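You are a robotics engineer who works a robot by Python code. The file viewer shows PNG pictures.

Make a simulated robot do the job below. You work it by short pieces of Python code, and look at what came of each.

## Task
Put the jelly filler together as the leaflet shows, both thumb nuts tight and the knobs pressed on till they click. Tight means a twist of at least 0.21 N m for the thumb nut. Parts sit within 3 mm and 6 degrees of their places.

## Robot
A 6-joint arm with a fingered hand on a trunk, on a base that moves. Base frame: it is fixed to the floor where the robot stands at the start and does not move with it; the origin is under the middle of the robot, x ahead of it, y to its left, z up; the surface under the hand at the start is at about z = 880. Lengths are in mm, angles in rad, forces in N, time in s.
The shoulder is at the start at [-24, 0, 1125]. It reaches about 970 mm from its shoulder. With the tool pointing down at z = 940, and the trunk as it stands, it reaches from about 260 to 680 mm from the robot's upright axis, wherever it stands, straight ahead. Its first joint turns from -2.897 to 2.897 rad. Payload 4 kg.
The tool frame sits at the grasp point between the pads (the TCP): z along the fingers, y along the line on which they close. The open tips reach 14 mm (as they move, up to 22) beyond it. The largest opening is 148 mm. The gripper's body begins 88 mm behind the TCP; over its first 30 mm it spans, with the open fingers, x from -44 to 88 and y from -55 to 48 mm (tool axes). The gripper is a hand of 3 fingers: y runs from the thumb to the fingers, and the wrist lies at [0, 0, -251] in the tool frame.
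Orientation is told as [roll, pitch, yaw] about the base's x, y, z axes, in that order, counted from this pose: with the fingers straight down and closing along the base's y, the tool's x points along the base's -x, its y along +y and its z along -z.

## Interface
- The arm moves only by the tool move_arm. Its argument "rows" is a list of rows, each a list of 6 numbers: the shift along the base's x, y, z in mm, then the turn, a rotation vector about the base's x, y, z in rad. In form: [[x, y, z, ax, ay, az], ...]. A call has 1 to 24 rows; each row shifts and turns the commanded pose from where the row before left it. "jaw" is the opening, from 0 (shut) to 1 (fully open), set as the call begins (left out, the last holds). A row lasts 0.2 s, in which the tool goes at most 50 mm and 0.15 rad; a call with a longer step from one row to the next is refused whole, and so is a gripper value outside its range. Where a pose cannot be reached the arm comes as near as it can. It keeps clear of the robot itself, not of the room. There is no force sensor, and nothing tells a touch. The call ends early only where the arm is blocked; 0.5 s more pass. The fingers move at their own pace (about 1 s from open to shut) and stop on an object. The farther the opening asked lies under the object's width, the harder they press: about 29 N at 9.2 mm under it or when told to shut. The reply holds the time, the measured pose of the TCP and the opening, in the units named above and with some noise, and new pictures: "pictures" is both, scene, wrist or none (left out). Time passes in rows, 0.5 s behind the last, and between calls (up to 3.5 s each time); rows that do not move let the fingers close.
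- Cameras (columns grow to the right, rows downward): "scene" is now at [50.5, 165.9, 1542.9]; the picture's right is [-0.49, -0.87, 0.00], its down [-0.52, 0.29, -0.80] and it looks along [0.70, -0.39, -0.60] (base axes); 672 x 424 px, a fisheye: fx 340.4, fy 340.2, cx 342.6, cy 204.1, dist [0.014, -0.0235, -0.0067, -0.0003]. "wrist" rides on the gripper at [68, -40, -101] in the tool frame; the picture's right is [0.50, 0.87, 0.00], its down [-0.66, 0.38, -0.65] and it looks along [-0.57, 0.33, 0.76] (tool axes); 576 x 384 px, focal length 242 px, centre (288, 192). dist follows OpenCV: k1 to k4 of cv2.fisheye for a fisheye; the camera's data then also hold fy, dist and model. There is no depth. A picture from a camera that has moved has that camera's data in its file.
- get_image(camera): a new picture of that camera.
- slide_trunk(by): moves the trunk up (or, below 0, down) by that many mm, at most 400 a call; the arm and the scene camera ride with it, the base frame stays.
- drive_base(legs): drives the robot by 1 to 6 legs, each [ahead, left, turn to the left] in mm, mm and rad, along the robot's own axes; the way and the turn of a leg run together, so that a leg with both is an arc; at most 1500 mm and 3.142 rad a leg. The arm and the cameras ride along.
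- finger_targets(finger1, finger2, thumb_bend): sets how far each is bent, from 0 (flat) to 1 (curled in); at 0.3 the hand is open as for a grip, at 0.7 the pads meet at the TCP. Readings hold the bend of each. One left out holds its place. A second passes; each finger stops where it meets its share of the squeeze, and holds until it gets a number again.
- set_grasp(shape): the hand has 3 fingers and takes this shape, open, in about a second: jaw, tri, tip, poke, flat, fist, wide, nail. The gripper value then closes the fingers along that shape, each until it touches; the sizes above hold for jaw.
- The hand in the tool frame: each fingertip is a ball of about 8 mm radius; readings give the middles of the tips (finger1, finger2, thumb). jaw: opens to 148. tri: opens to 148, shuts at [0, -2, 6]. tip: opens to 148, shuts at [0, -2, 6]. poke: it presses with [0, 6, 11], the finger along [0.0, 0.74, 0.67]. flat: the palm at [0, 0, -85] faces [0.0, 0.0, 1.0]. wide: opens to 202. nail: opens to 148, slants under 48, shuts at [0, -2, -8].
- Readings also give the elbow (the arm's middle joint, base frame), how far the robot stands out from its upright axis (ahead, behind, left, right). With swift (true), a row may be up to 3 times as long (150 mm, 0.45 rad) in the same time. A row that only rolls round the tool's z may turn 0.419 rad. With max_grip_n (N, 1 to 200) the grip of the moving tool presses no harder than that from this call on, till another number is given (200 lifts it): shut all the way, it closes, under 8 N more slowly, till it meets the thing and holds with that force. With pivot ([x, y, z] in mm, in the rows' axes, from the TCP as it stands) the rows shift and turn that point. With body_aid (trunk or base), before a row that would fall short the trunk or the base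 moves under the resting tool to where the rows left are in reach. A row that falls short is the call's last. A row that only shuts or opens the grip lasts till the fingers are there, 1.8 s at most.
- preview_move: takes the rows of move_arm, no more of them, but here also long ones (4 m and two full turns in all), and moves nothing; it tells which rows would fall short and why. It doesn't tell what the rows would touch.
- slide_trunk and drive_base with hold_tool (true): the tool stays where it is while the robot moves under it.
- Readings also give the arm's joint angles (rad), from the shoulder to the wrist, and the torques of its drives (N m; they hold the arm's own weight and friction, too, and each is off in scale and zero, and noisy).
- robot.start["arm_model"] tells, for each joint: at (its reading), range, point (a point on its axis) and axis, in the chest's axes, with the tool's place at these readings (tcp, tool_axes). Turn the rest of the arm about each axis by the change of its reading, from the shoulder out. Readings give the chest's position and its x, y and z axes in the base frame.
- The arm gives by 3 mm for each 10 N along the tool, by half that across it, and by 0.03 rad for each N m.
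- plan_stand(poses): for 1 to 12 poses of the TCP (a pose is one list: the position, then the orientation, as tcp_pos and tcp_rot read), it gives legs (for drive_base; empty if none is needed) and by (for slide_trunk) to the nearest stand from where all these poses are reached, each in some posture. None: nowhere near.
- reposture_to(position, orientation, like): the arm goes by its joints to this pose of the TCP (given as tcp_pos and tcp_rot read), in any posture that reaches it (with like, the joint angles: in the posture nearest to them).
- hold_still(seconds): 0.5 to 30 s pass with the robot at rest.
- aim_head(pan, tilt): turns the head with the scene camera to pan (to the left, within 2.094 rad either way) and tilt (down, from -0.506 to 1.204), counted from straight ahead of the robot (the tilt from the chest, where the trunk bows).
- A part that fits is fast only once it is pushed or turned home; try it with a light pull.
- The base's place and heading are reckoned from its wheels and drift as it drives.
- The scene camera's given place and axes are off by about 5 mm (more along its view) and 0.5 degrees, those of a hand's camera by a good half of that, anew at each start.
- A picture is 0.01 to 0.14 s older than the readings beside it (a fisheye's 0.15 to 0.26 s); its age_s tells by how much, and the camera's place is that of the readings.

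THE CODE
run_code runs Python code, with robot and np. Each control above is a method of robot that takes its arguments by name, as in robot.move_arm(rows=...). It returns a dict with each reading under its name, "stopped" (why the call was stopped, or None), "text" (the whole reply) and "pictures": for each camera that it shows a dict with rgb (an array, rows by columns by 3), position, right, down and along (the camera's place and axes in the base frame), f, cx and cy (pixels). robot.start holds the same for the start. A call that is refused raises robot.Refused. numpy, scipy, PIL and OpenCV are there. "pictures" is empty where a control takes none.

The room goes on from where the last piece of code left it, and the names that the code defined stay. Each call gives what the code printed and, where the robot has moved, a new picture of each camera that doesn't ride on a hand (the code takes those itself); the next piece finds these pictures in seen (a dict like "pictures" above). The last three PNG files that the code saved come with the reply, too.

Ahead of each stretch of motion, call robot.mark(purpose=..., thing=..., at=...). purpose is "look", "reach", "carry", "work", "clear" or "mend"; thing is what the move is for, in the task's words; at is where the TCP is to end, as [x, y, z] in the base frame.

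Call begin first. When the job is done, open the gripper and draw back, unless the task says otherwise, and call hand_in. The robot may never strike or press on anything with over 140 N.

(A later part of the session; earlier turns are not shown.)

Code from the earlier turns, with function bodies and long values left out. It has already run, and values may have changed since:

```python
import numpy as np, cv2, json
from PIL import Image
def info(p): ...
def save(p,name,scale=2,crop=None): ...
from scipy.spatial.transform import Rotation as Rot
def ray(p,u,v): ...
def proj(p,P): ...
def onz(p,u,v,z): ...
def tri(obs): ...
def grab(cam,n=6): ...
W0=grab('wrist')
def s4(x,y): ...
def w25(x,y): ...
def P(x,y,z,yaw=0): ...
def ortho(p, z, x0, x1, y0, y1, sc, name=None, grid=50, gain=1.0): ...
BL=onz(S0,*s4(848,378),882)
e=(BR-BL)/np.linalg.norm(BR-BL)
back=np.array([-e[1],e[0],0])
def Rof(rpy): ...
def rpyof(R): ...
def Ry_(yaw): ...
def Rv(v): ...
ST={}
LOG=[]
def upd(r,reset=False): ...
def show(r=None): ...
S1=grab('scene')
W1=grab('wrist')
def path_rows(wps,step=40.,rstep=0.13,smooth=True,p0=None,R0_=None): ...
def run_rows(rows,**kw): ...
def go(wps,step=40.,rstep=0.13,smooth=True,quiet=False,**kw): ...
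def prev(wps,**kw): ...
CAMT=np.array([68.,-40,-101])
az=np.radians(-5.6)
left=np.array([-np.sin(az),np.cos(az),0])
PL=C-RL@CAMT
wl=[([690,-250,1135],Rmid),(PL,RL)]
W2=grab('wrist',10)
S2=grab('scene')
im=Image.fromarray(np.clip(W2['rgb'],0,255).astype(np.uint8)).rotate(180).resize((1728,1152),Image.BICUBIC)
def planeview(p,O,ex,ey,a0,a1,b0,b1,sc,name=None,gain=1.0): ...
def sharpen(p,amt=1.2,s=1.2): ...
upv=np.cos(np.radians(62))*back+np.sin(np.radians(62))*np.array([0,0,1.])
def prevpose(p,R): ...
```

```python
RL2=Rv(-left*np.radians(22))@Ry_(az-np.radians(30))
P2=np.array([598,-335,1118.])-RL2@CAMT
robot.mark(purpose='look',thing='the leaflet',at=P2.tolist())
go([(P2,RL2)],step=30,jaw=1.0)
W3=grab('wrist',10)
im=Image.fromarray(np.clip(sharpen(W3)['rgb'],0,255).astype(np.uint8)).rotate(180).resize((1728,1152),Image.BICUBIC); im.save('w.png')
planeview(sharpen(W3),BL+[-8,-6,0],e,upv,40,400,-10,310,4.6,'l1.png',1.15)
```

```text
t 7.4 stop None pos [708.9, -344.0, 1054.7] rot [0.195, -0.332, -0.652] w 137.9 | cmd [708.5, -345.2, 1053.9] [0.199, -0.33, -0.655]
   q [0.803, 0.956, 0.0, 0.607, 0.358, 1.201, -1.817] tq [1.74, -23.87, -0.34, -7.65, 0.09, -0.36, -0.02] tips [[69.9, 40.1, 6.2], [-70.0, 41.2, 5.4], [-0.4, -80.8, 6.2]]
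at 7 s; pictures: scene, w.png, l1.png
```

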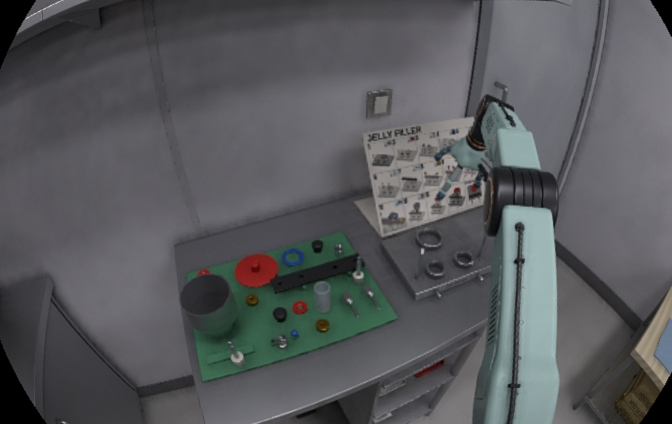

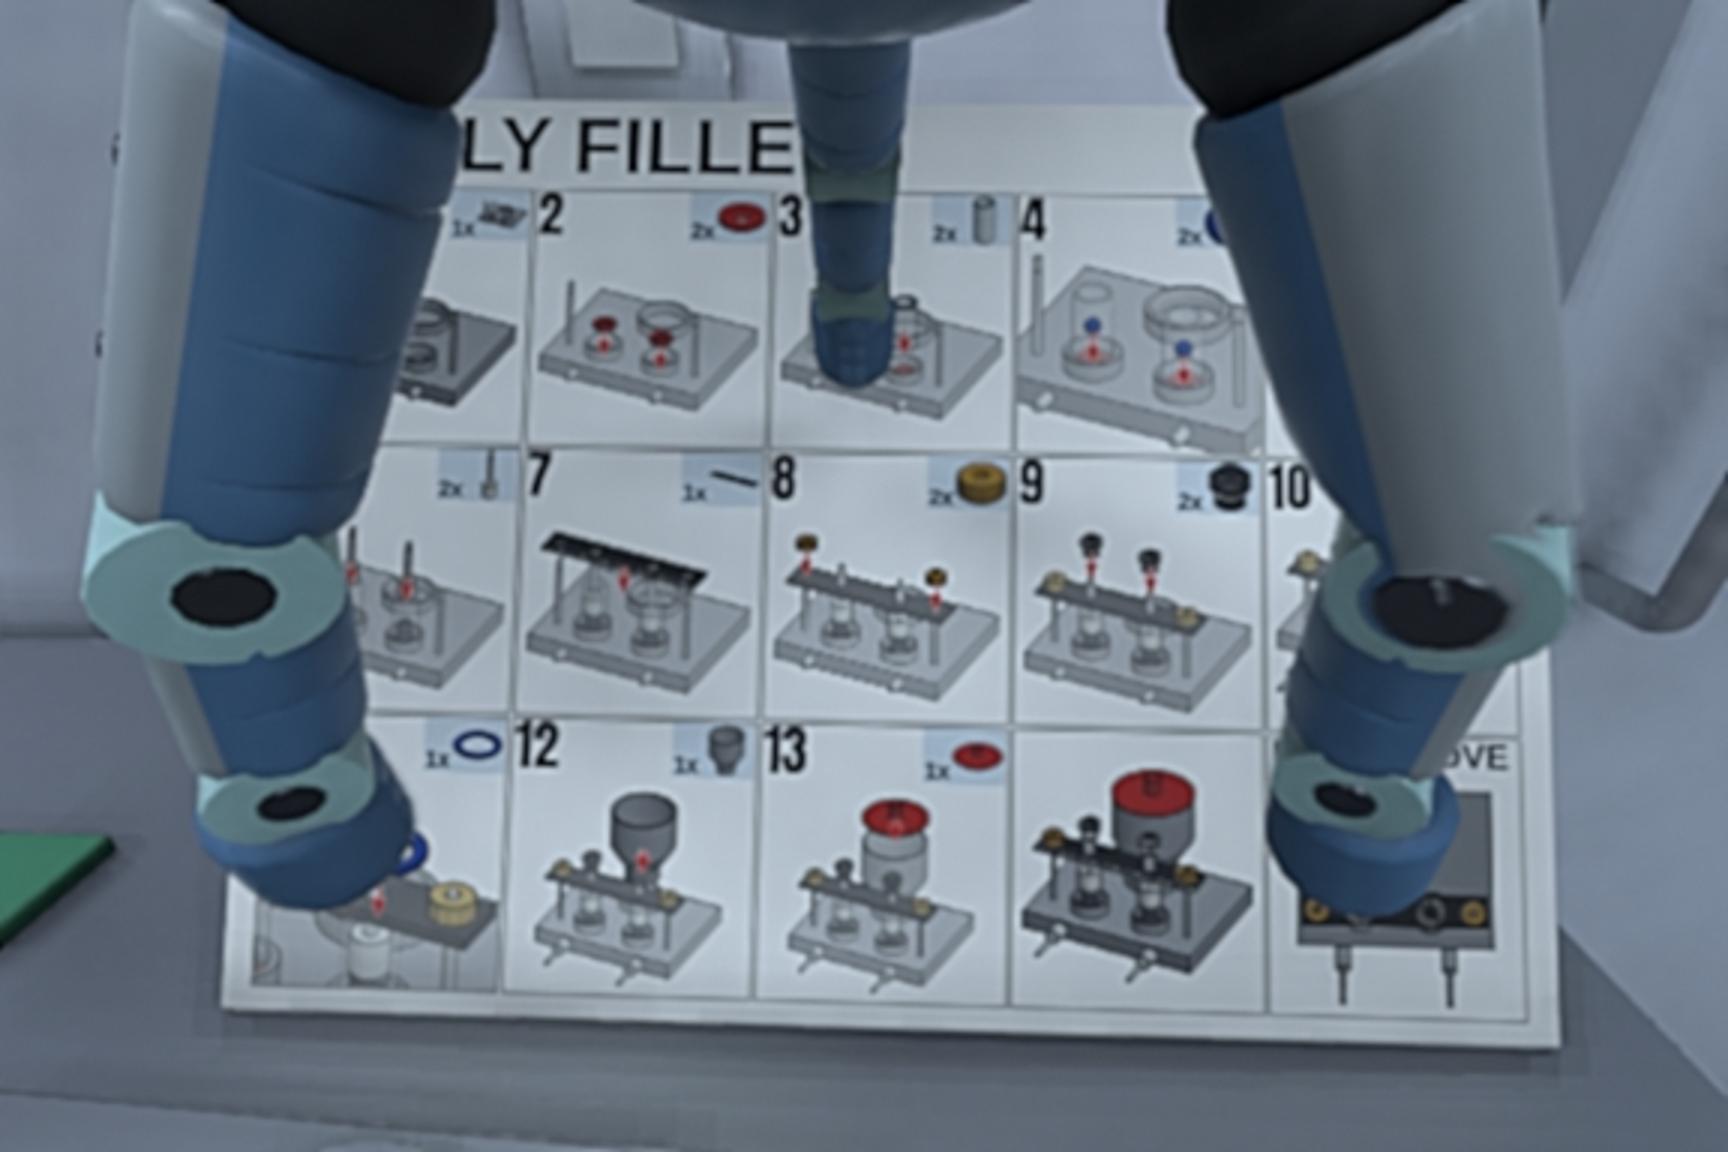

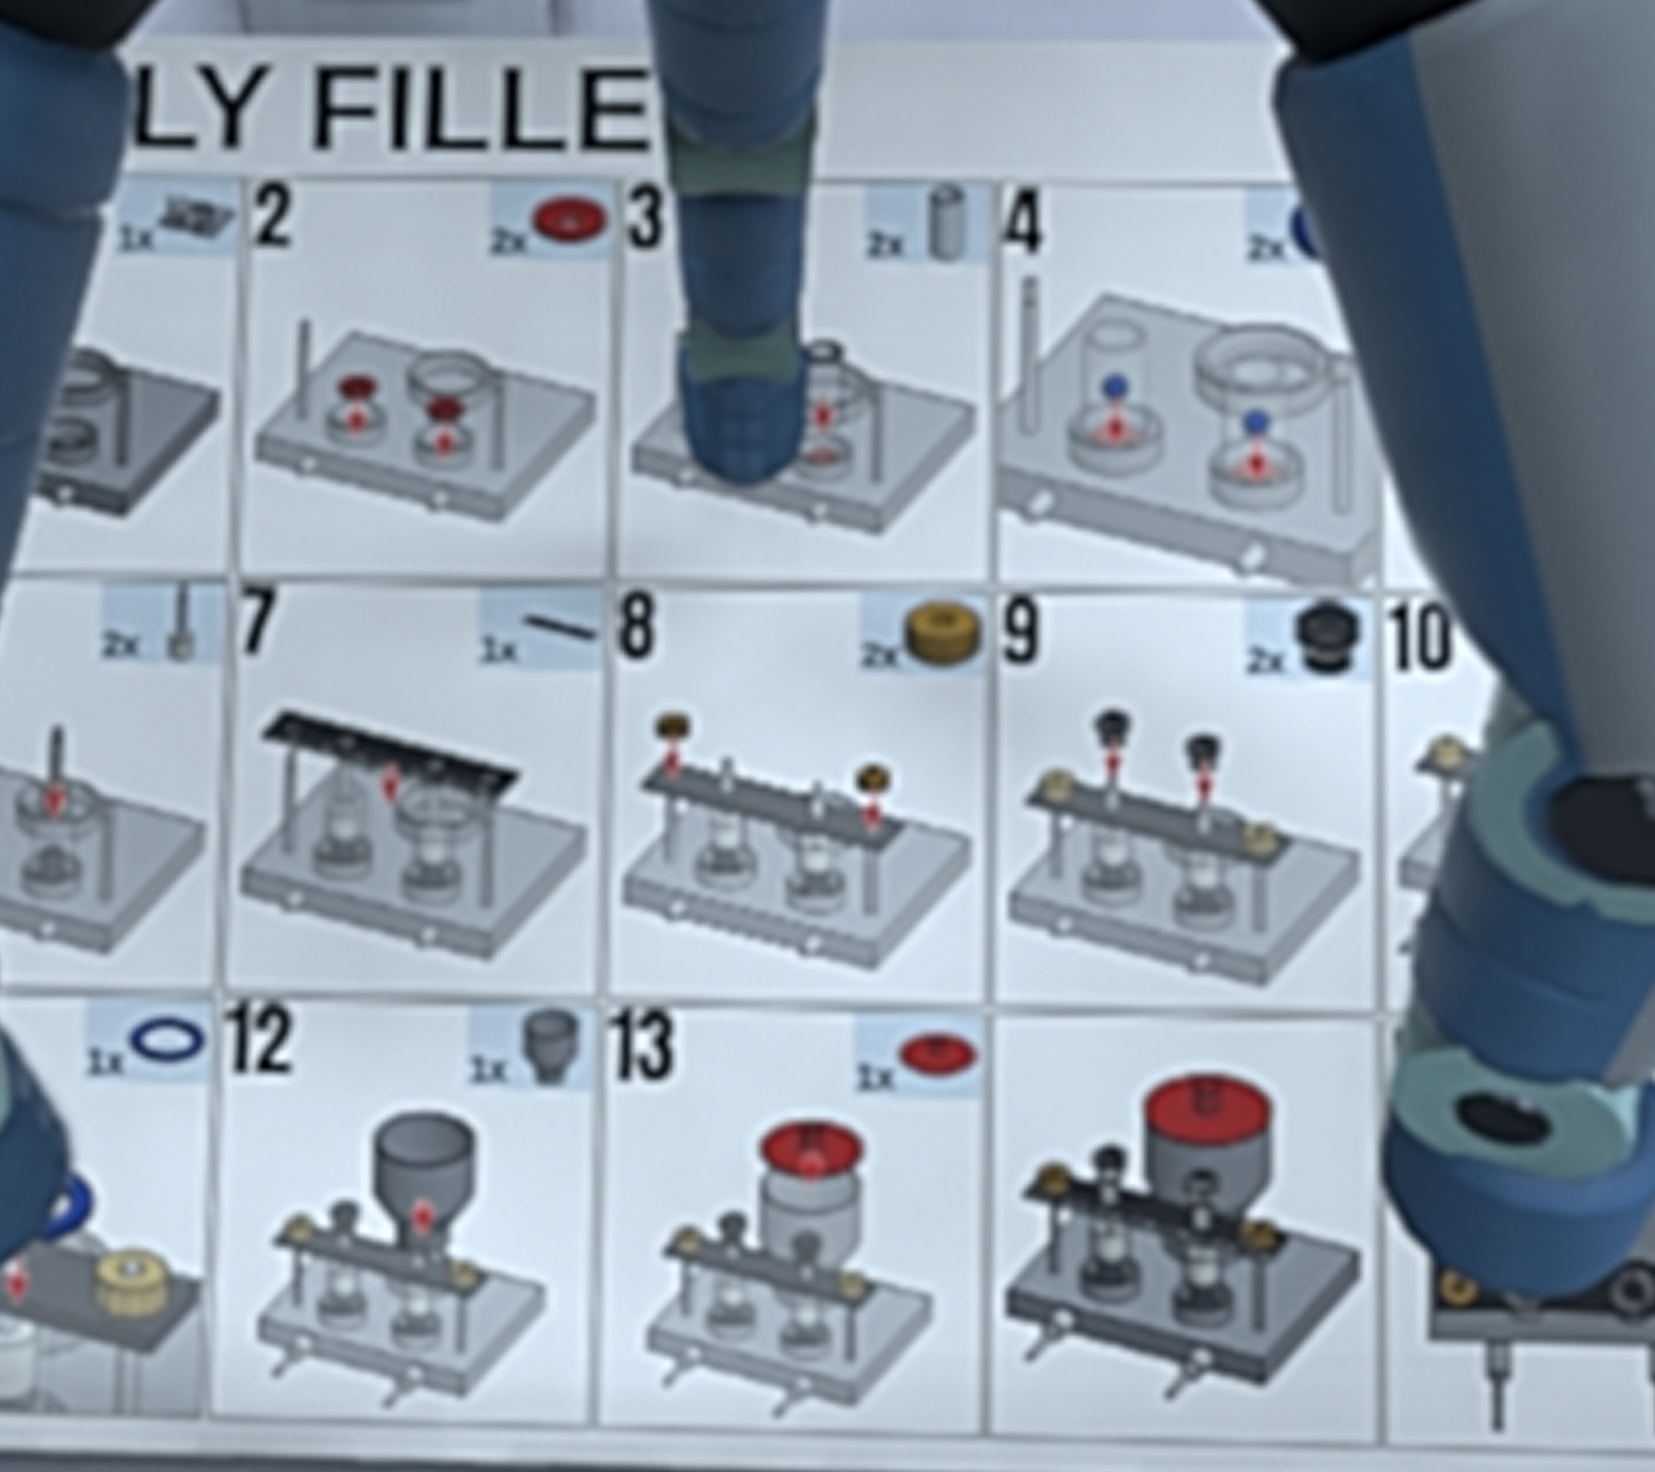

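```python
D=np.radians
VIEWS={}
def snap(name,n=6,scene=False):
    p=grab('wrist',n)
    p['tcp']=ST['p'].copy(); p['R']=ST['R'].copy(); p['cp']=ST['cp'].copy(); p['cR']=ST['cR'].copy(); p['tips']=np.array(ST['r']['fingertips']); p['w']=ST['r']['gripper_width']
    VIEWS[name]=p
    if scene: VIEWS[name+'_s']=grab('scene',n)
    return p
def wsave(p,name='w.png',sc=3,crop=None,rot=True,gain=1.1):
    a=np.clip(sharpen(p,.8)['rgb']*gain,0,255).astype(np.uint8)
    im=Image.fromarray(a)
    if crop: im=im.crop(crop)
    im=im.resize((int(im.width*sc),int(im.height*sc)),Image.BICUBIC); im.save(name)
robot.mark(purpose='reach',thing='the first red valve seat (passing over the base)',at=[580,-185,1065])
go([([580,-185,1065],Ry_(D(-100)))],step=30)
p=snap('V1',scene=True); wsave(p)
```

```text
t 10.0 stop None pos [580.3, -185.2, 1064.4] rot [0.0, -0.005, -1.747] w 147.9 | cmd [580.0, -185.0, 1065.0] [-0.0, 0.0, -1.745]
   q [0.66, 0.466, 0.0, 1.414, 0.084, 1.157, -0.513] tq [1.71, -17.04, 0.03, -7.73, -0.03, -0.07, -0.08] tips [[71.7, 41.3, 6.3], [-70.6, 40.5, 5.8], [0.2, -83.2, 5.2]]
at 10 s; pictures: scene, w.png
```

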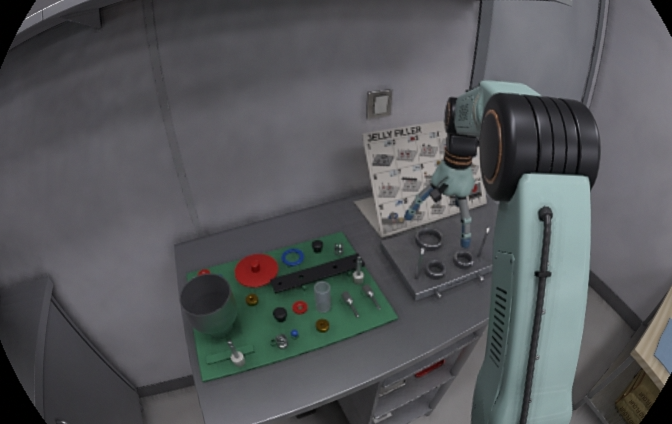

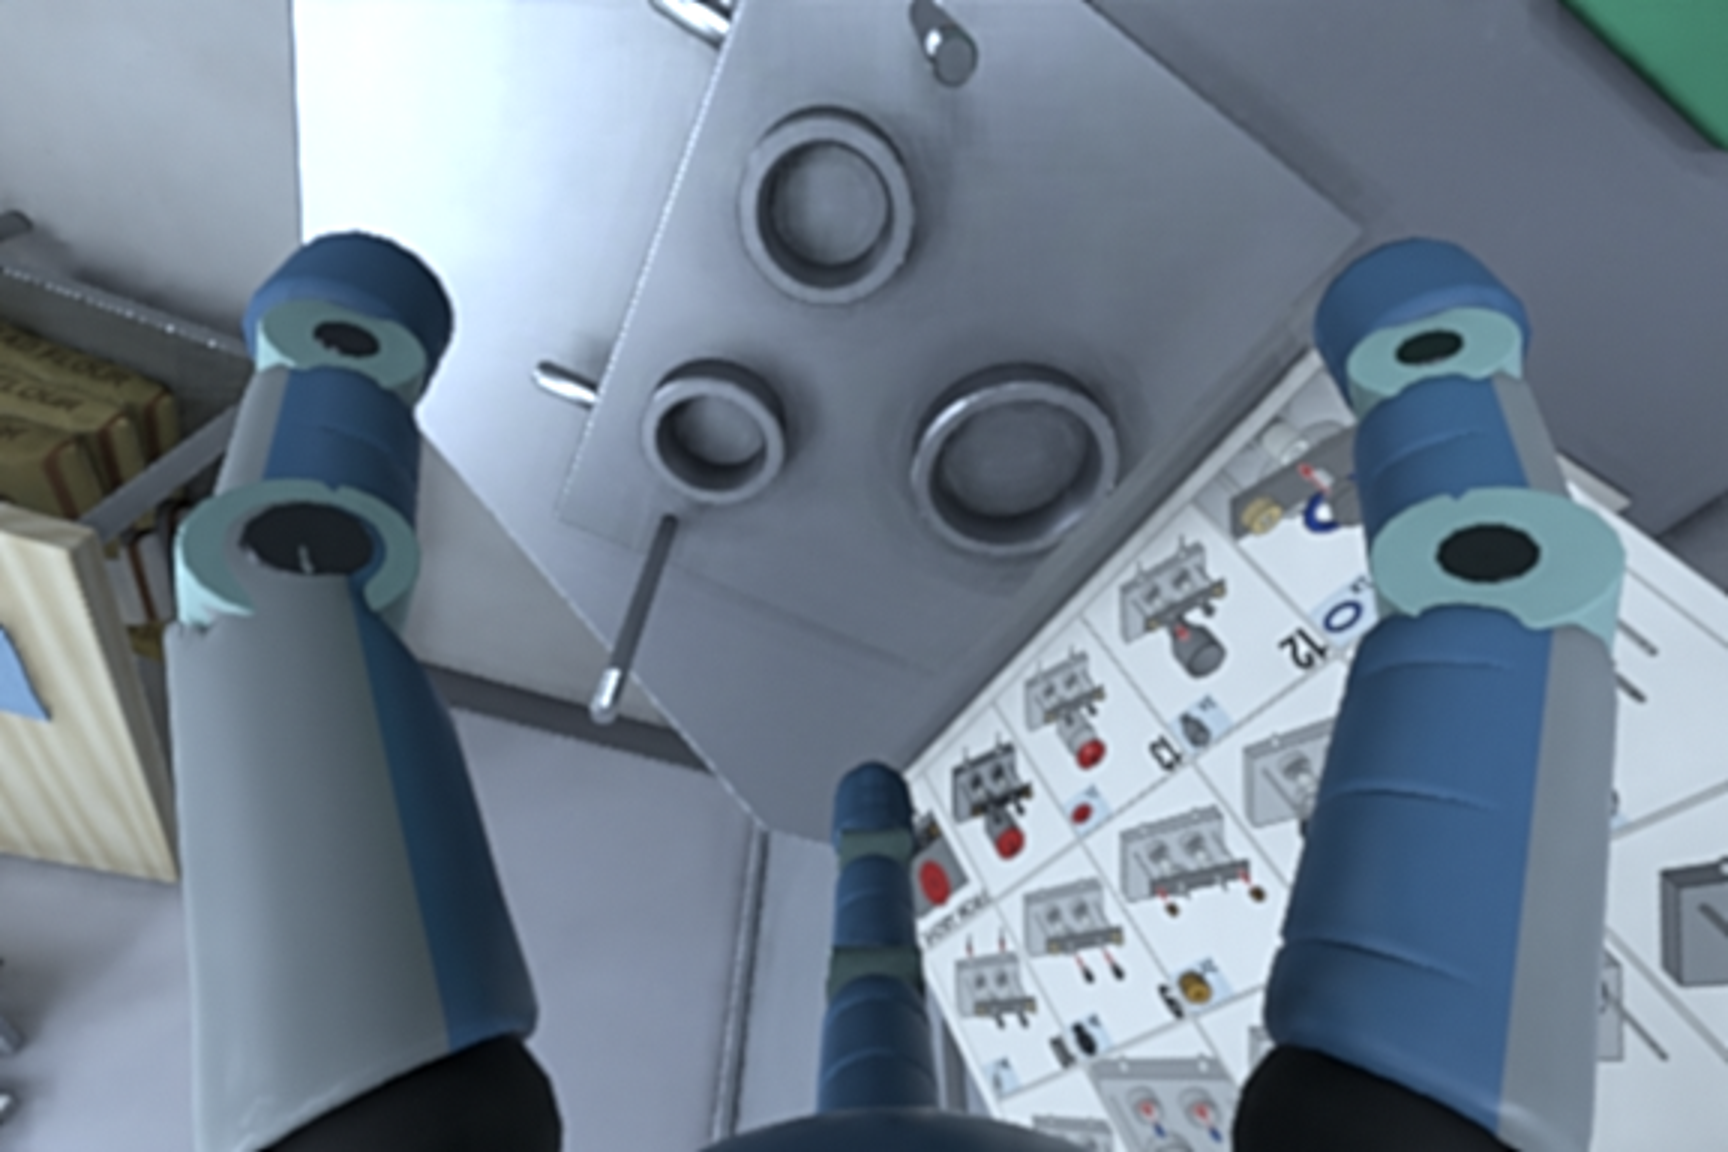

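```python
def k(x,y,s=3,o=(0,0)): return (o[0]+(x+.5)/s-.5,o[1]+(y+.5)/s-.5)
V1=VIEWS['V1']; V1s=VIEWS['V1_s']
def s5(x,y): return k(x,y,5,(170,190))
for n,a,b in [('sockL',(1326,390),(827,208)),('sockR',(1465,340),(714,441)),('hop',(1294,236),(1016,469)),('postLtop',(1263,292),(954,61)),('postRtop',(1590,186),(601,716)),('postRbot',(1543,330),(670,519)),('cornerBL',(1060,262),(1362,230)),('cornerFR',(1614,373),(556,517))]:
    print(n,*tri([(S1,*s5(*a)),(V1,*k(*b))]))
def s7(x,y): return k(x,y,7,(170,225))
def o2px(x,y,p=W1,z=884): # pixel of the earlier ortho -> wrist pixel
    return tuple(proj(p,[930-x/2.6 if 0 else 930-y/2.6,480-x/2.6,z]))
for n,a,b in [('seat1',(909,577),(816,738)),('seat2',(236,338),(323,174)),('ball1',(870,760),(701,904)),('nut1',(1066,698),(876,924)),('matFL',(232,1097),(100,960)),('matBR',(1203,48),(1396,254)),('barreltop',(1065,438),(1014,706)),('knob1',(770,615),(680,729)),('brholeL',(769,410),(778,502)),('brholeR',(1293,252),(1329,570)),('pist1top',(417,822),(250,850)),('pist2top',(1326,226),(1410,597)),('lidknob',(592,265),(682,243))]:
    print(n,*tri([(S2,*s7(*a)),(W1,*o2px(*b))]), onz(S2,*s7(*a),885), onz(W1,*o2px(*b),885))
```

```text
sockL [ 567.2 -165.1  926.3] [array([2.9, 0.1]), array([ 7.1, -4.5])]
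sockR [ 550.7 -245.3  938.5] [array([ 2.8, -1.4]), array([ 4.7, -6.3])]
hop [ 670.6 -233.9  915.9] [array([2.8, 0.5]), array([ 6.7, -2.3])]
postLtop [ 578.3 -114.9 1008. ] [array([2.9, 0.9]), array([12.9, -5.2])]
postRtop [ 538.3 -284.1 1035.8] [array([ 0.8, -1.8]), array([ 0.6, -5.8])]
postRbot [ 539.8 -295.4  928.1] [array([ 1.7, -1.3]), array([ 2.3, -4.4])]
cornerBL [ 748.2 -121.7  887.2] [array([0.2, 0.4]), array([1.3, 0.3])]
cornerFR [ 496.6 -309.   927.2] [array([ 2. , -1.9]), array([ 2.4, -5.6])]
seat1 [624.1 178.1 933.3] [array([ 1.8, -0.4]), array([2.7, 2.1])] [659.  171.6 885. ] [645.7 166.3 885. ]
seat2 [886.2 362.3 868.4] [array([0.7, 1.7]), array([-0.7,  2. ])] [876.4 361.6 885. ] [862.  355.5 885. ]
ball1 [570.3 216.2 928.1] [array([ 1.9, -0.2]), array([2.3, 2.6])] [598.1 213.3 885. ] [582.  210.4 885. ]
nut1 [560.2 157.1 935.5] [array([ 1.2, -0.5]), array([2.4, 1.6])] [590.4 147.2 885. ] [574.3 143.3 885. ]
matFL [560.1 438.3 893.5] [array([0.9, 0.6]), array([0.2, 1.3])] [567.  441.5 885. ] [560.5 441.  885. ]
matBR [756.7   2.8 970.6] [array([0.2, 1.7]), array([-2.4,  2.4])] [847.3 -46.9 885. ] [831.3 -56.2 885. ]
barreltop [ 593.9  137.5 1012.6] [array([ 0.8, -0.7]), array([2.5, 0.7])] [688.6  97.5 885. ] [658.   90.4 885. ]
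knob1 [627.4 223.5 935.5] [array([2. , 0.2]), array([1.9, 2.6])] [665.9 219.9 885. ] [649.1 218.5 885. ]
brholeL [703.3 191.7 936.9] [array([2.3, 0.3]), array([2.3, 2.9])] [750.3 186.  885. ] [736.2 180.9 885. ]
brholeR [655.6  26.4 973.1] [array([-0.1,  0.5]), array([-1.2,  0.3])] [728.  -19.4 885. ] [710.1 -30.5 885. ]
pist1top [570.4 347.5 982.7] [array([1.4, 0.9]), array([0.4, 2.4])] [639.2 355.5 885. ] [602.7 383.5 885. ]
pist2top [ 617.6   39.1 1024.3] [array([-0.2,  1. ]), array([-2.8,  0.8])] [733.6 -37.5 885. ] [699.8 -61.6 885. ]
lidknob [849.6 218.9 877.8] [array([1.1, 1.6]), array([-0.3,  2.5])] [849.8 220.8 885. ] [835.6 217.7 885. ]
at 10 s; pictures: none, as the robot has not moved
```

```python
for n,b,z in [('sockL',(827,208),915),('sockR',(714,441),915),('hop',(1016,469),915),('postRbot',(670,519),900)]: print(n,onz(V1,*k(*b),z))
robot.mark(purpose='reach',thing='the red valve seats',at=[635,-75,1065])
r=upd(robot.drive_base(legs=[[55,110,0]]),True); show(); print(r['robot x, y, heading'],r['chest position'])
p=snap('V2',scene=True); wsave(p)
```

```text
sockL [ 562.8 -173.7  915. ]
sockR [ 547.1 -269.4  915. ]
hop [ 665.  -240.1  915. ]
postRbot [ 536.7 -325.7  900. ]
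t 12.1 stop None pos [634.0, -77.0, 1065.4] rot [0.001, 0.0, -1.744] w 147.9 | cmd [634.0, -77.0, 1065.4] [0.001, 0.0, -1.744]
   q [0.661, 0.468, 0.0, 1.41, 0.087, 1.162, -0.518] tq [1.45, -17.52, -0.29, -6.84, -0.01, -0.02, -0.05] tips [[71.7, 41.3, 6.3], [-70.6, 40.5, 5.8], [0.2, -83.2, 5.2]]
[198.6, 255.9, 0.003] [145.6, 256.1, 1128.4]
at 12 s; pictures: scene, w.png
```

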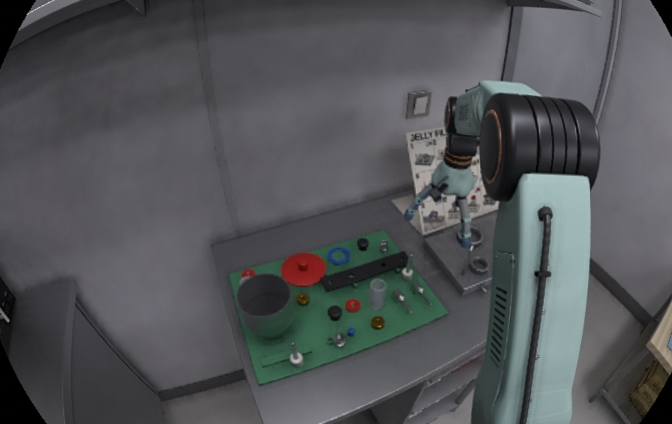

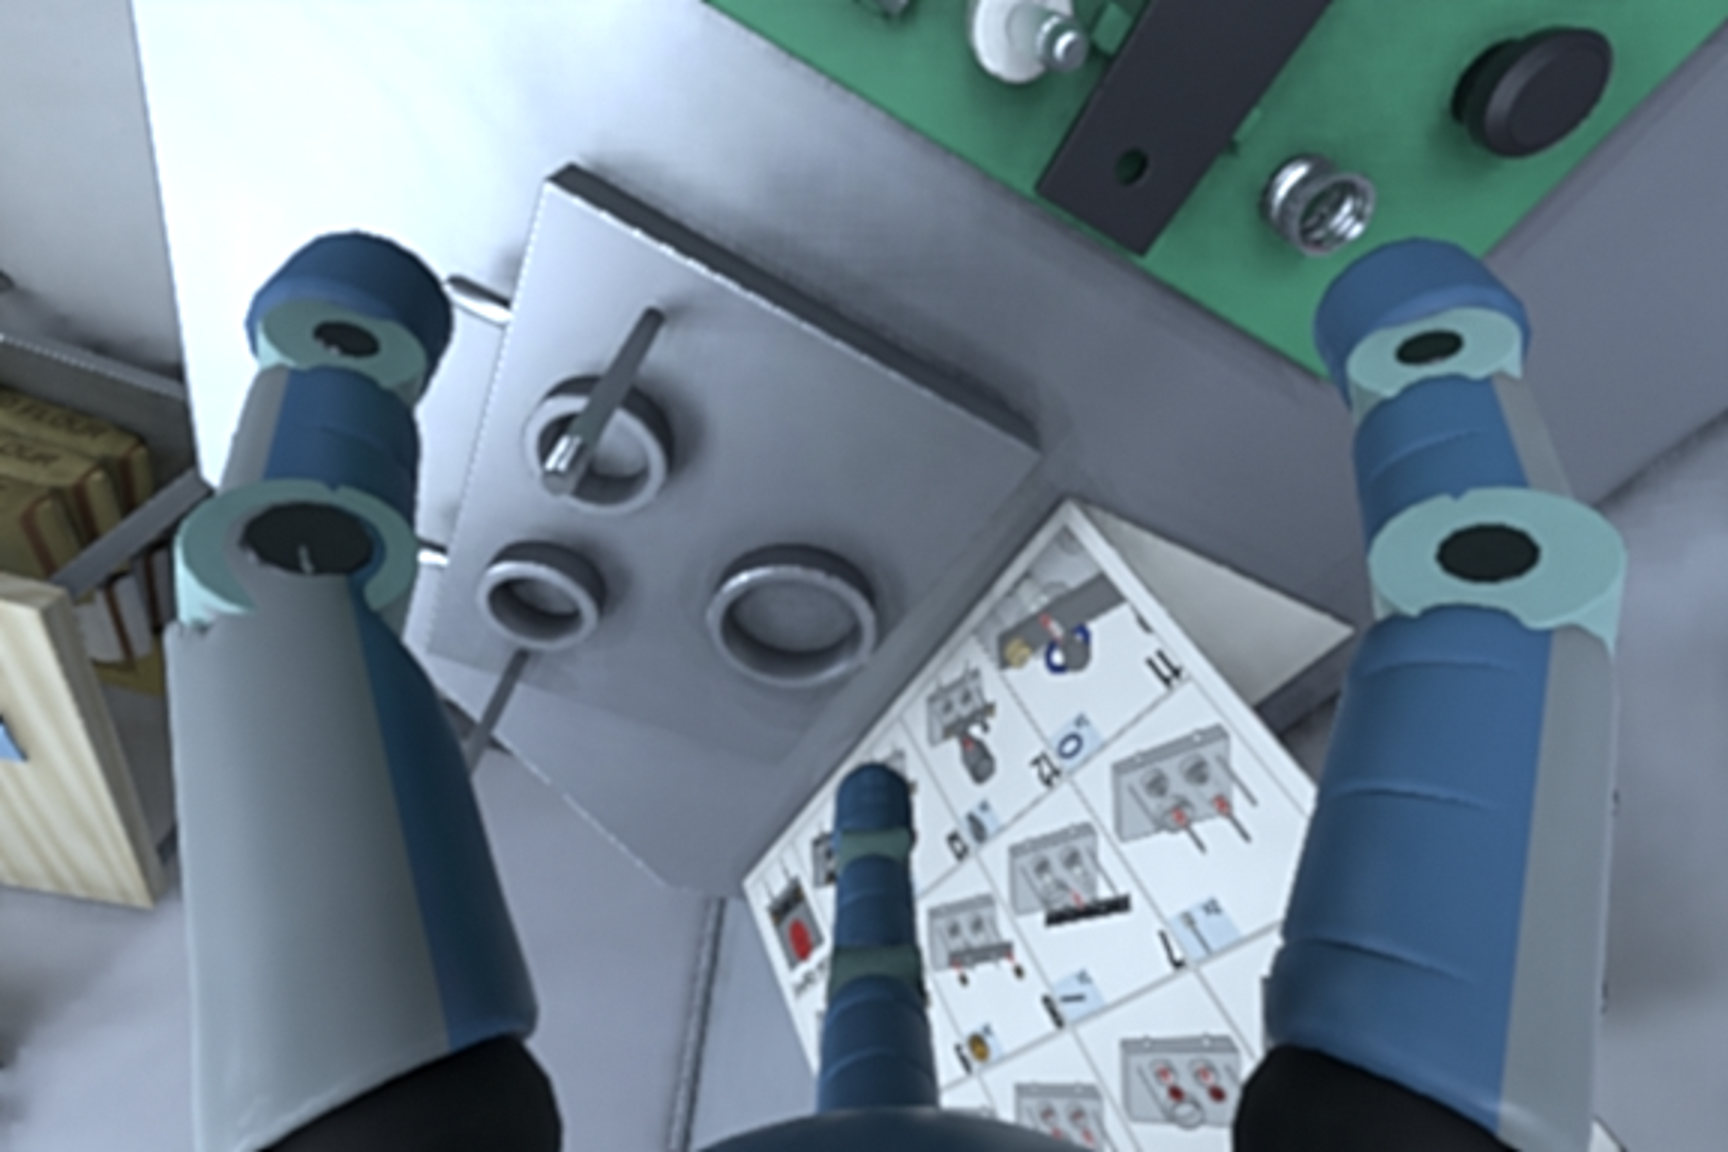

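```python
ps=[robot.get_image(camera='wrist') for i in range(5)]
for q in ps: 
    q=q['pictures']['wrist']; print(q['position'].tolist(),q['along'].tolist(),q['right'].tolist())
print(ps[0]['text'],ps[0]['taken'])
print('pixel noise',np.std([q['pictures']['wrist']['rgb'].astype(float) for q in ps],0).mean())
np.set_printoptions(precision=4,suppress=True,linewidth=160)
for n in('V1','V2'):
    p=VIEWS[n]; R=p['R']; print(R.T@(p['position']-p['tcp']),R.T@p['right'],R.T@p['down'],R.T@p['along'])
R=Rof(robot.start['tcp_rot']); p=W0; print(R.T@(p['position']-robot.start['tcp_pos']),R.T@p['right'],R.T@p['down'],R.T@p['along'])
np.set_printoptions(precision=1,suppress=True,linewidth=160)
save(sharpen(VIEWS['V2_s'],.8),'s2.png',7,(220,220,455,390))
```

```text
[605.1, -2.6, 1166.4] [0.2255, -0.6136, -0.7567] [0.9387, 0.3446, 0.0003]
[605.1, -2.6, 1166.4] [0.2255, -0.6136, -0.7567] [0.9387, 0.3446, 0.0003]
[605.1, -2.6, 1166.4] [0.2255, -0.6136, -0.7567] [0.9387, 0.3446, 0.0003]
[605.1, -2.6, 1166.4] [0.2255, -0.6136, -0.7567] [0.9387, 0.3446, 0.0003]
[605.1, -2.6, 1166.4] [0.2255, -0.6136, -0.7567] [0.9387, 0.3446, 0.0003]
taken 
pixel noise 2.1095750341190147
[  69.1974  -40.3439 -102.1473] [ 0.5016  0.8651 -0.0005] [-0.6542  0.379  -0.6545] [-0.566   0.3287  0.756 ]
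[  68.3062  -41.1886 -101.0412] [0.5012 0.8653 0.0006] [-0.6549  0.3798 -0.6534] [-0.5656  0.3271  0.757 ]
[  68.7992  -39.     -100.8688] [0.4982 0.8671 0.0004] [-0.6558  0.377  -0.6541] [-0.5673  0.3257  0.7564]
at 12 s; pictures: s2.png
```

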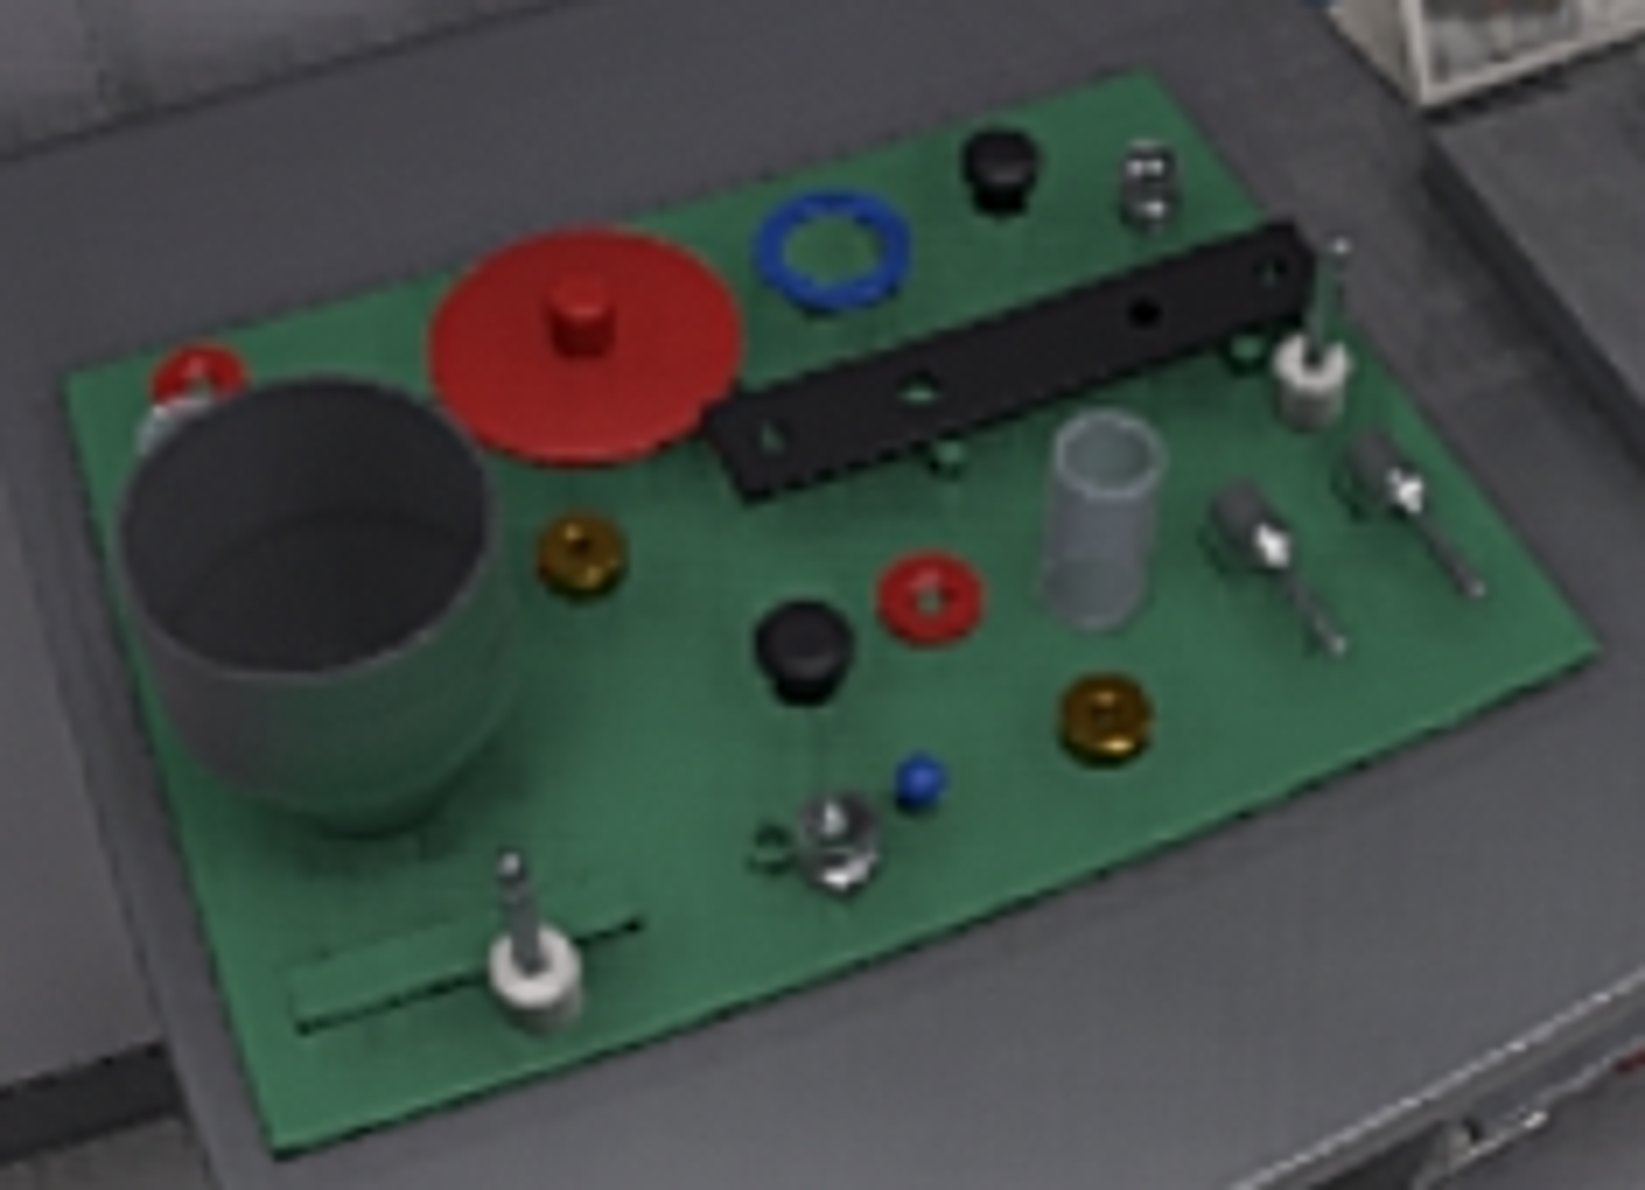

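```python
from scipy.optimize import least_squares
# nominal mount
a30=D(30); tilt=np.arccos(0.7563)
hz=np.array([-np.cos(a30),np.sin(a30),0]); zt=np.array([0,0,1.])
MA=hz*np.sin(tilt)+zt*np.cos(tilt); MR=np.array([.5,np.cos(a30),0]); MD=np.cross(MA,MR)
MN=np.stack([MR,MD,MA],1); CAMT=np.array([68.4,-39.5,-101.2])
def camR(p):
    M=np.stack([p['right'],p['down'],p['along']],1); U,_,Vt=np.linalg.svd(M); return U@Vt
def toolpose(p):
    g=p.get('raw',p); R=camR(g)@MN.T; return np.array(g['position'])-R@CAMT,R
CAL=np.zeros(7)
def cal(p,c=None,shift=None):
    c=CAL if c is None else c
    g=p.get('raw',p); M=camR(g); q=dict(p); q['raw']={k_:g[k_] for k_ in('position','right','down','along','f')}
    q['position']=np.array(g['position'])+M@c[:3]; M2=M@Rv(c[3:6]/1000)
    if shift is not None:
        Rz=Rv([0,0,shift[3]/1000]); c0=np.array([600,0,900.]); q['position']=Rz@(q['position']-c0)+c0+shift[:3]; M2=Rz@M2
    q['right'],q['down'],q['along']=M2.T; q['f']=g['f']*(1+c[6]/1000); return q
LV={'W2':W2,'W3':W3,'V1':VIEWS['V1'],'V2':VIEWS['V2']}
O=BL+[-8,-6,0]
ims=[planeview(sharpen(p,.5),O,e,upv,-20,450,-20,320,1.7) for p in LV.values()]
W_,H_=ims[0].size; big=Image.new('RGB',(2*W_,2*H_))
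for i,im in enumerate(ims): big.paste(im,((i%2)*W_,(i//2)*H_))
big.save('l1.png')
```

```text
at 12 s; pictures: l1.png
```

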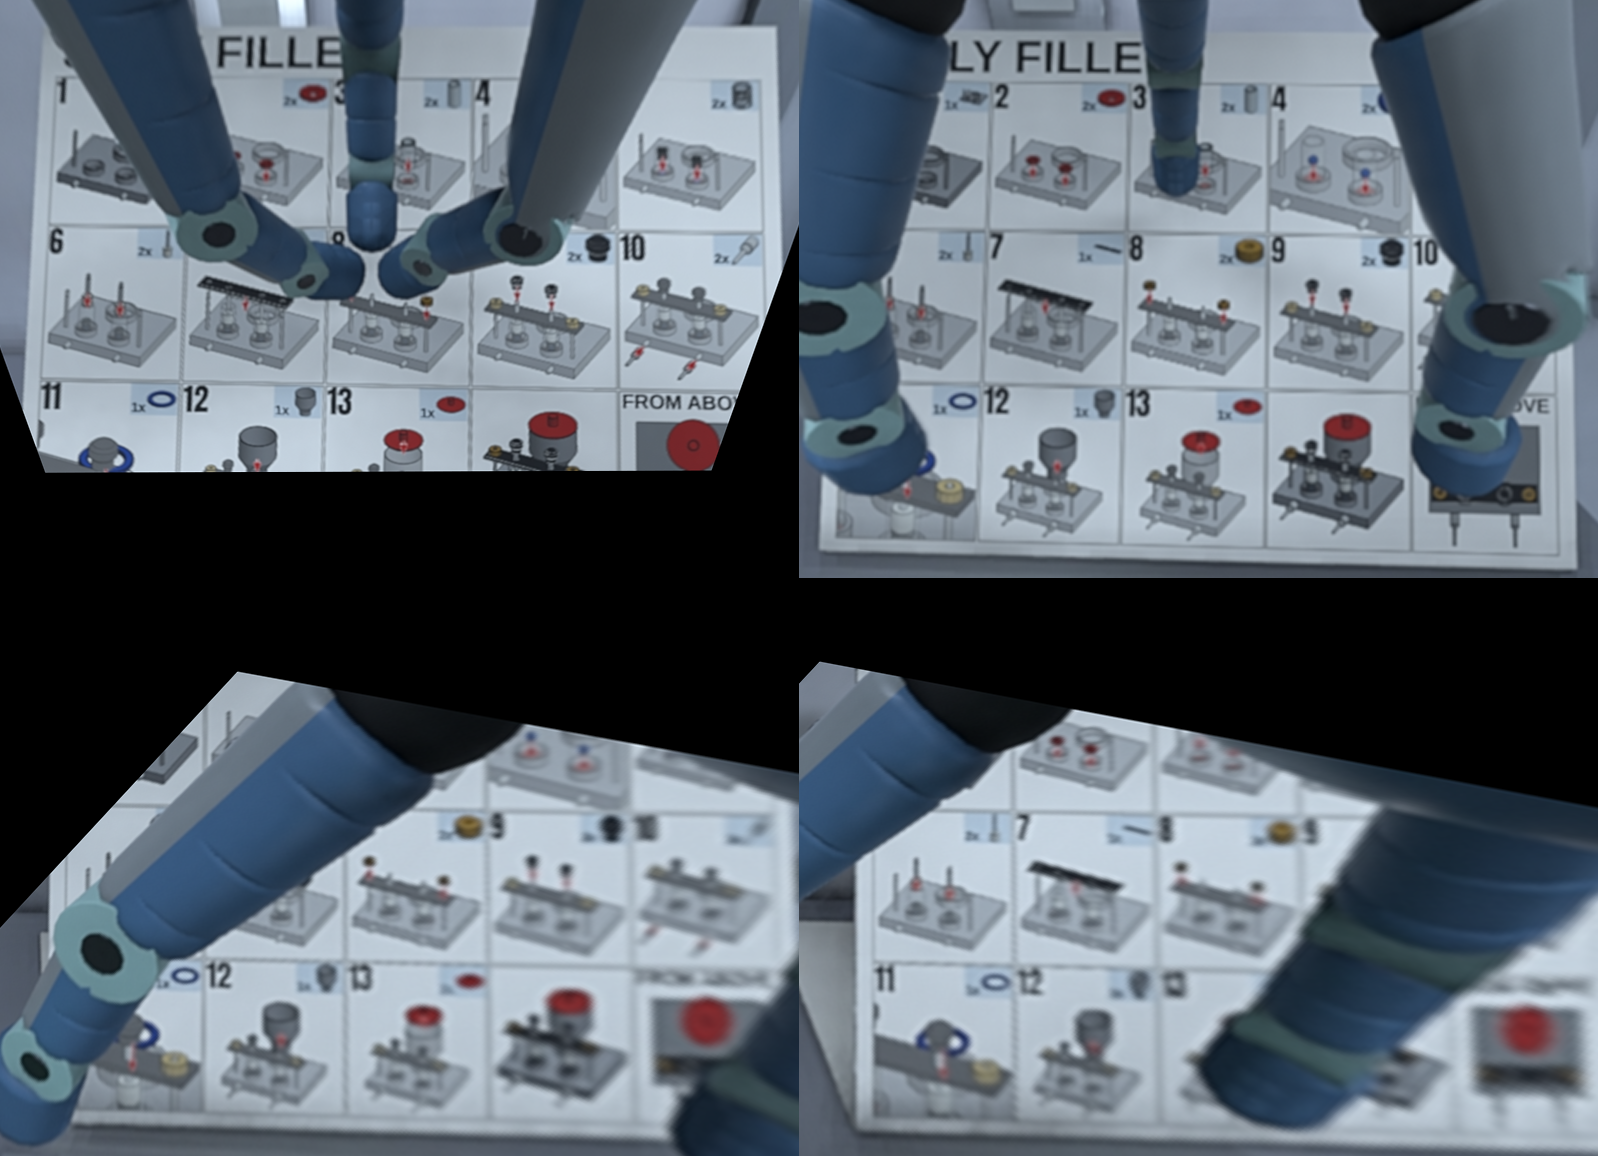

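```python
def gray(im): return np.asarray(im,np.float32).mean(2)
def plane_from(x):
    Rp=Rv(upv*x[1]/1000+e*x[2]/1000); n=np.cross(e,upv); Oc=O+e*210+upv*150+n*x[0]
    ex,ey=Rp@e,Rp@upv; return Oc-ex*210-ey*150,ex,ey
def onplane(p,uv,pl):
    O_,ex,ey=pl; n=np.cross(ex,ey); uv=np.atleast_2d(uv)
    d=((uv[:,0:1]-p['cx'])/p['f'])*p['right']+((uv[:,1:2]-p['cy'])/p['f'])*p['down']+p['along']
    t=((O_-p['position'])@n)/(d@n); return p['position']+t[:,None]*d
def unpack(x): return x[:7],plane_from(x[7:10]),np.r_[x[10:13],x[13]]
def views(x):
    c,pl,sh=unpack(x); return {n:cal(p,c,sh if n=='V2' else None) for n,p in LV.items()},pl
x=np.zeros(14); sc=2.0
for it,(srch,thr) in enumerate([(28,.85),(6,.9),(3,.93)]):
    vs,pl=views(x); G={n:cv2.GaussianBlur(gray(planeview(p,*pl,-20,450,-20,320,sc)),(0,0),2.0) for n,p in vs.items()}
    M=[]; h=int(15*sc); s_=int(srch*sc)
    for A,B in [('W3','W2'),('W3','V1'),('W3','V2'),('W2','V1'),('W2','V2'),('V1','V2')]:
        for i in range(h+s_,G[A].shape[0]-h-s_,30):
            for j in range(h+s_,G[A].shape[1]-h-s_,30):
                T=G[A][i-h:i+h+1,j-h:j+h+1]
                gy,gx=np.gradient(T); ev=np.linalg.eigvalsh(np.array([[np.mean(gx*gx),np.mean(gx*gy)],[np.mean(gx*gy),np.mean(gy*gy)]]))
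                if ev[0]<1.2 or np.median(T)<125 or np.percentile(T,25)<105: continue
                r=cv2.matchTemplate(G[B][i-h-s_:i+h+s_+1,j-h-s_:j+h+s_+1],T,cv2.TM_CCOEFF_NORMED)
                a,b=np.unravel_index(r.argmax(),r.shape)
                if r[a,b]<thr or min(a,b)==0 or max(a,b)==2*s_: continue
                da=.5*(r[a-1,b]-r[a+1,b])/(r[a-1,b]-2*r[a,b]+r[a+1,b]); db=.5*(r[a,b-1]-r[a,b+1])/(r[a,b-1]-2*r[a,b]+r[a,b+1])
                f3=lambda i_,j_: pl[0]+pl[1]*(-20+(j_+.5)/sc)+pl[2]*(320-(i_+.5)/sc)
                M.append((A,B,proj(vs[A],f3(i,j)),proj(vs[B],f3(i+a+da-s_,j+b+db-s_))))
    grp={}
    for A,B,ua,ub in M: grp.setdefault((A,B),[]).append(np.r_[ua,ub])
    grp={k_:np.array(v) for k_,v in grp.items()}
    def res(x):
        vs,pl=views(x); out=[]
        for (A,B),m in grp.items(): out.append((proj(vs[B],onplane(vs[A],m[:,:2],pl))-m[:,2:]).ravel()/0.3)
        out.append(x[:3]/3); out.append(x[3:6]/5); out.append(x[6:7]/3); out.append(x[10:14]/[4,4,0.7,4])
        return np.concatenate(out)
    sol=least_squares(res,x,loss='soft_l1'); x=sol.x
    rr=res(x)[:-11]*.3; print(it,{k_:len(v) for k_,v in grp.items()},'med',np.median(abs(rr)).round(3),np.round(x,2).tolist())
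print(np.sqrt(np.diag(np.linalg.inv(sol.jac.T@sol.jac))).round(2).tolist())
XL=x; LEAFGRP=grp
```

```text
0 {('W3', 'W2'): 132, ('W3', 'V1'): 164, ('W3', 'V2'): 163, ('W2', 'V1'): 149, ('W2', 'V2'): 109, ('V1', 'V2'): 82} med 0.491 [12.5, 27.2, 16.41, 28.17, -12.13, -6.07, -77.19, 33.16, -12.66, -68.18, -0.64, -10.71, -0.46, -2.89]
1 {('W3', 'W2'): 87, ('W3', 'V1'): 116, ('W3', 'V2'): 104, ('W2', 'V1'): 74, ('W2', 'V2'): 45, ('V1', 'V2'): 59} med 0.137 [7.05, 6.78, 2.41, 5.42, -9.28, -2.37, -3.31, 22.38, -21.7, -36.58, -0.51, -6.05, 0.69, 1.78]
2 {('W3', 'W2'): 94, ('W3', 'V1'): 117, ('W3', 'V2'): 99, ('W2', 'V1'): 80, ('W2', 'V2'): 53, ('V1', 'V2'): 60} med 0.12 [6.93, 7.24, 2.68, 4.93, -8.55, -2.72, -3.86, 22.7, -23.44, -36.37, -0.46, -5.7, 0.8, 1.01]
[1.08, 0.98, 0.67, 0.96, 0.54, 0.53, 2.85, 1.02, 0.75, 0.87, 0.54, 0.76, 0.13, 0.76]
at 12 s; pictures: none, as the robot has not moved
```

```python
def dpose(p1,R1,p2,R2): return np.round(p1-p2,2).tolist(),np.round(1000*Rot.from_matrix(R1@R2.T).as_rotvec(),1).tolist()
RD={'W0':robot.start,'W1':LOG[0],'W2':LOG[1],'W3':LOG[2],'V1':LOG[3],'V2':LOG[4]}
for n,p in dict(W0=W0,W1=W1,**LV).items():
    r=RD[n]; p['tcp']=np.array(r['tcp_pos']); p['R']=Rof(r['tcp_rot']); VIEWS[n]=p
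    print(n,dpose(*toolpose(p),p['tcp'],p['R']),r['joint angles'])
def blob(p,u,v,rad,thr=None,dark=True):
    g=gray(p['rgb']); y0,y1,x0,x1=int(v-rad),int(v+rad),int(u-rad),int(u+rad)
    sub=cv2.resize(g[y0:y1,x0:x1],None,fx=4,fy=4,interpolation=cv2.INTER_CUBIC)
    c=sub[sub.shape[0]//2,sub.shape[1]//2]; t=thr or (c+np.median(sub))/2
    m=((sub<t) if dark else (sub>t)).astype(np.uint8); n,lab=cv2.connectedComponents(m); m=(lab==lab[sub.shape[0]//2,sub.shape[1]//2]).astype(np.uint8)
    cs=max(cv2.findContours(m,cv2.RETR_EXTERNAL,cv2.CHAIN_APPROX_NONE)[0],key=len); el=cv2.fitEllipse(cv2.convexHull(cs))
    return np.array([x0+(el[0][0]+.5)/4-.5,y0+(el[0][1]+.5)/4-.5]),np.round(np.array(el[1])/4,1)
for n in('W1','V1','V2'):
    print(n,[blob(VIEWS[n],*k(*a),r_) for a,r_ in[((347,339),15),((1429,347),15),((306,538),27),((1488,552),22)]])
print([blob(W2,*k(1728-a[0],1152-a[1]),r_) for a,r_ in[((957,635),10),((708,663),10),((1160,580),20),((535,567),16)]])
wsave(VIEWS['V1'],'w.png',4,(50,50,576,384),gain=1.4); wsave(W2,'w2.png',5,(130,120,460,384),gain=1.4)
```

```text
W0 ([-0.31, 0.32, -0.34], [-0.4, -0.1, -2.1]) [-0.311, 0.0, 0.0, 1.738, -0.042, 1.276, -1.25]
W1 ([-1.35, 1.13, -0.26], [-0.0, 3.3, 0.5]) [-0.311, 0.0, 0.0, 1.738, -0.042, 1.276, -1.25]
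W2 ([0.48, 1.38, 0.6], [-0.2, -1.9, -0.4]) [0.81, 0.894, 0.0, 0.857, 0.688, 0.859, -2.077]
W3 ([0.09, 1.34, -0.39], [1.5, -0.1, 1.2]) [0.803, 0.956, 0.0, 0.607, 0.358, 1.201, -1.817]
V1 ([-0.49, 0.97, 0.97], [-0.2, -0.6, 1.9]) [0.66, 0.466, 0.0, 1.414, 0.084, 1.157, -0.513]
V2 ([-1.67, 0.32, -0.25], [0.8, 0.9, 1.4]) [0.661, 0.468, 0.0, 1.41, 0.087, 1.162, -0.518]
W1 [(array([115.1, 112.6]), array([10. , 21.8])), (array([475.5, 115.6]), array([10.2, 22.6])), (array([102.4, 180. ]), array([25. , 45.8])), (array([496.3, 184.1]), array([19.9, 34.5]))]
V1 [(array([115.2, 112.6]), array([10.2, 21.8])), (array([475.9, 115.4]), array([ 9.7, 22.4])), (array([108.1, 186.3]), array([34.3, 57.2])), (array([495.5, 184.1]), array([19.6, 34.2]))]
V2 [(array([115.3, 112.6]), array([10.2, 22.2])), (array([475.9, 115.4]), array([ 9.8, 22.3])), (array([108.4, 186.2]), array([34.1, 57.1])), (array([495.5, 184.1]), array([19.6, 34.2]))]
[(array([256.5, 171.4]), array([ 8.6, 14.3])), (array([339.5, 162. ]), array([ 8.4, 14.1])), (array([190. , 190.6]), array([20.8, 32.8])), (array([397.2, 194.2]), array([16. , 23.3]))]
at 12 s; pictures: w2.png
```

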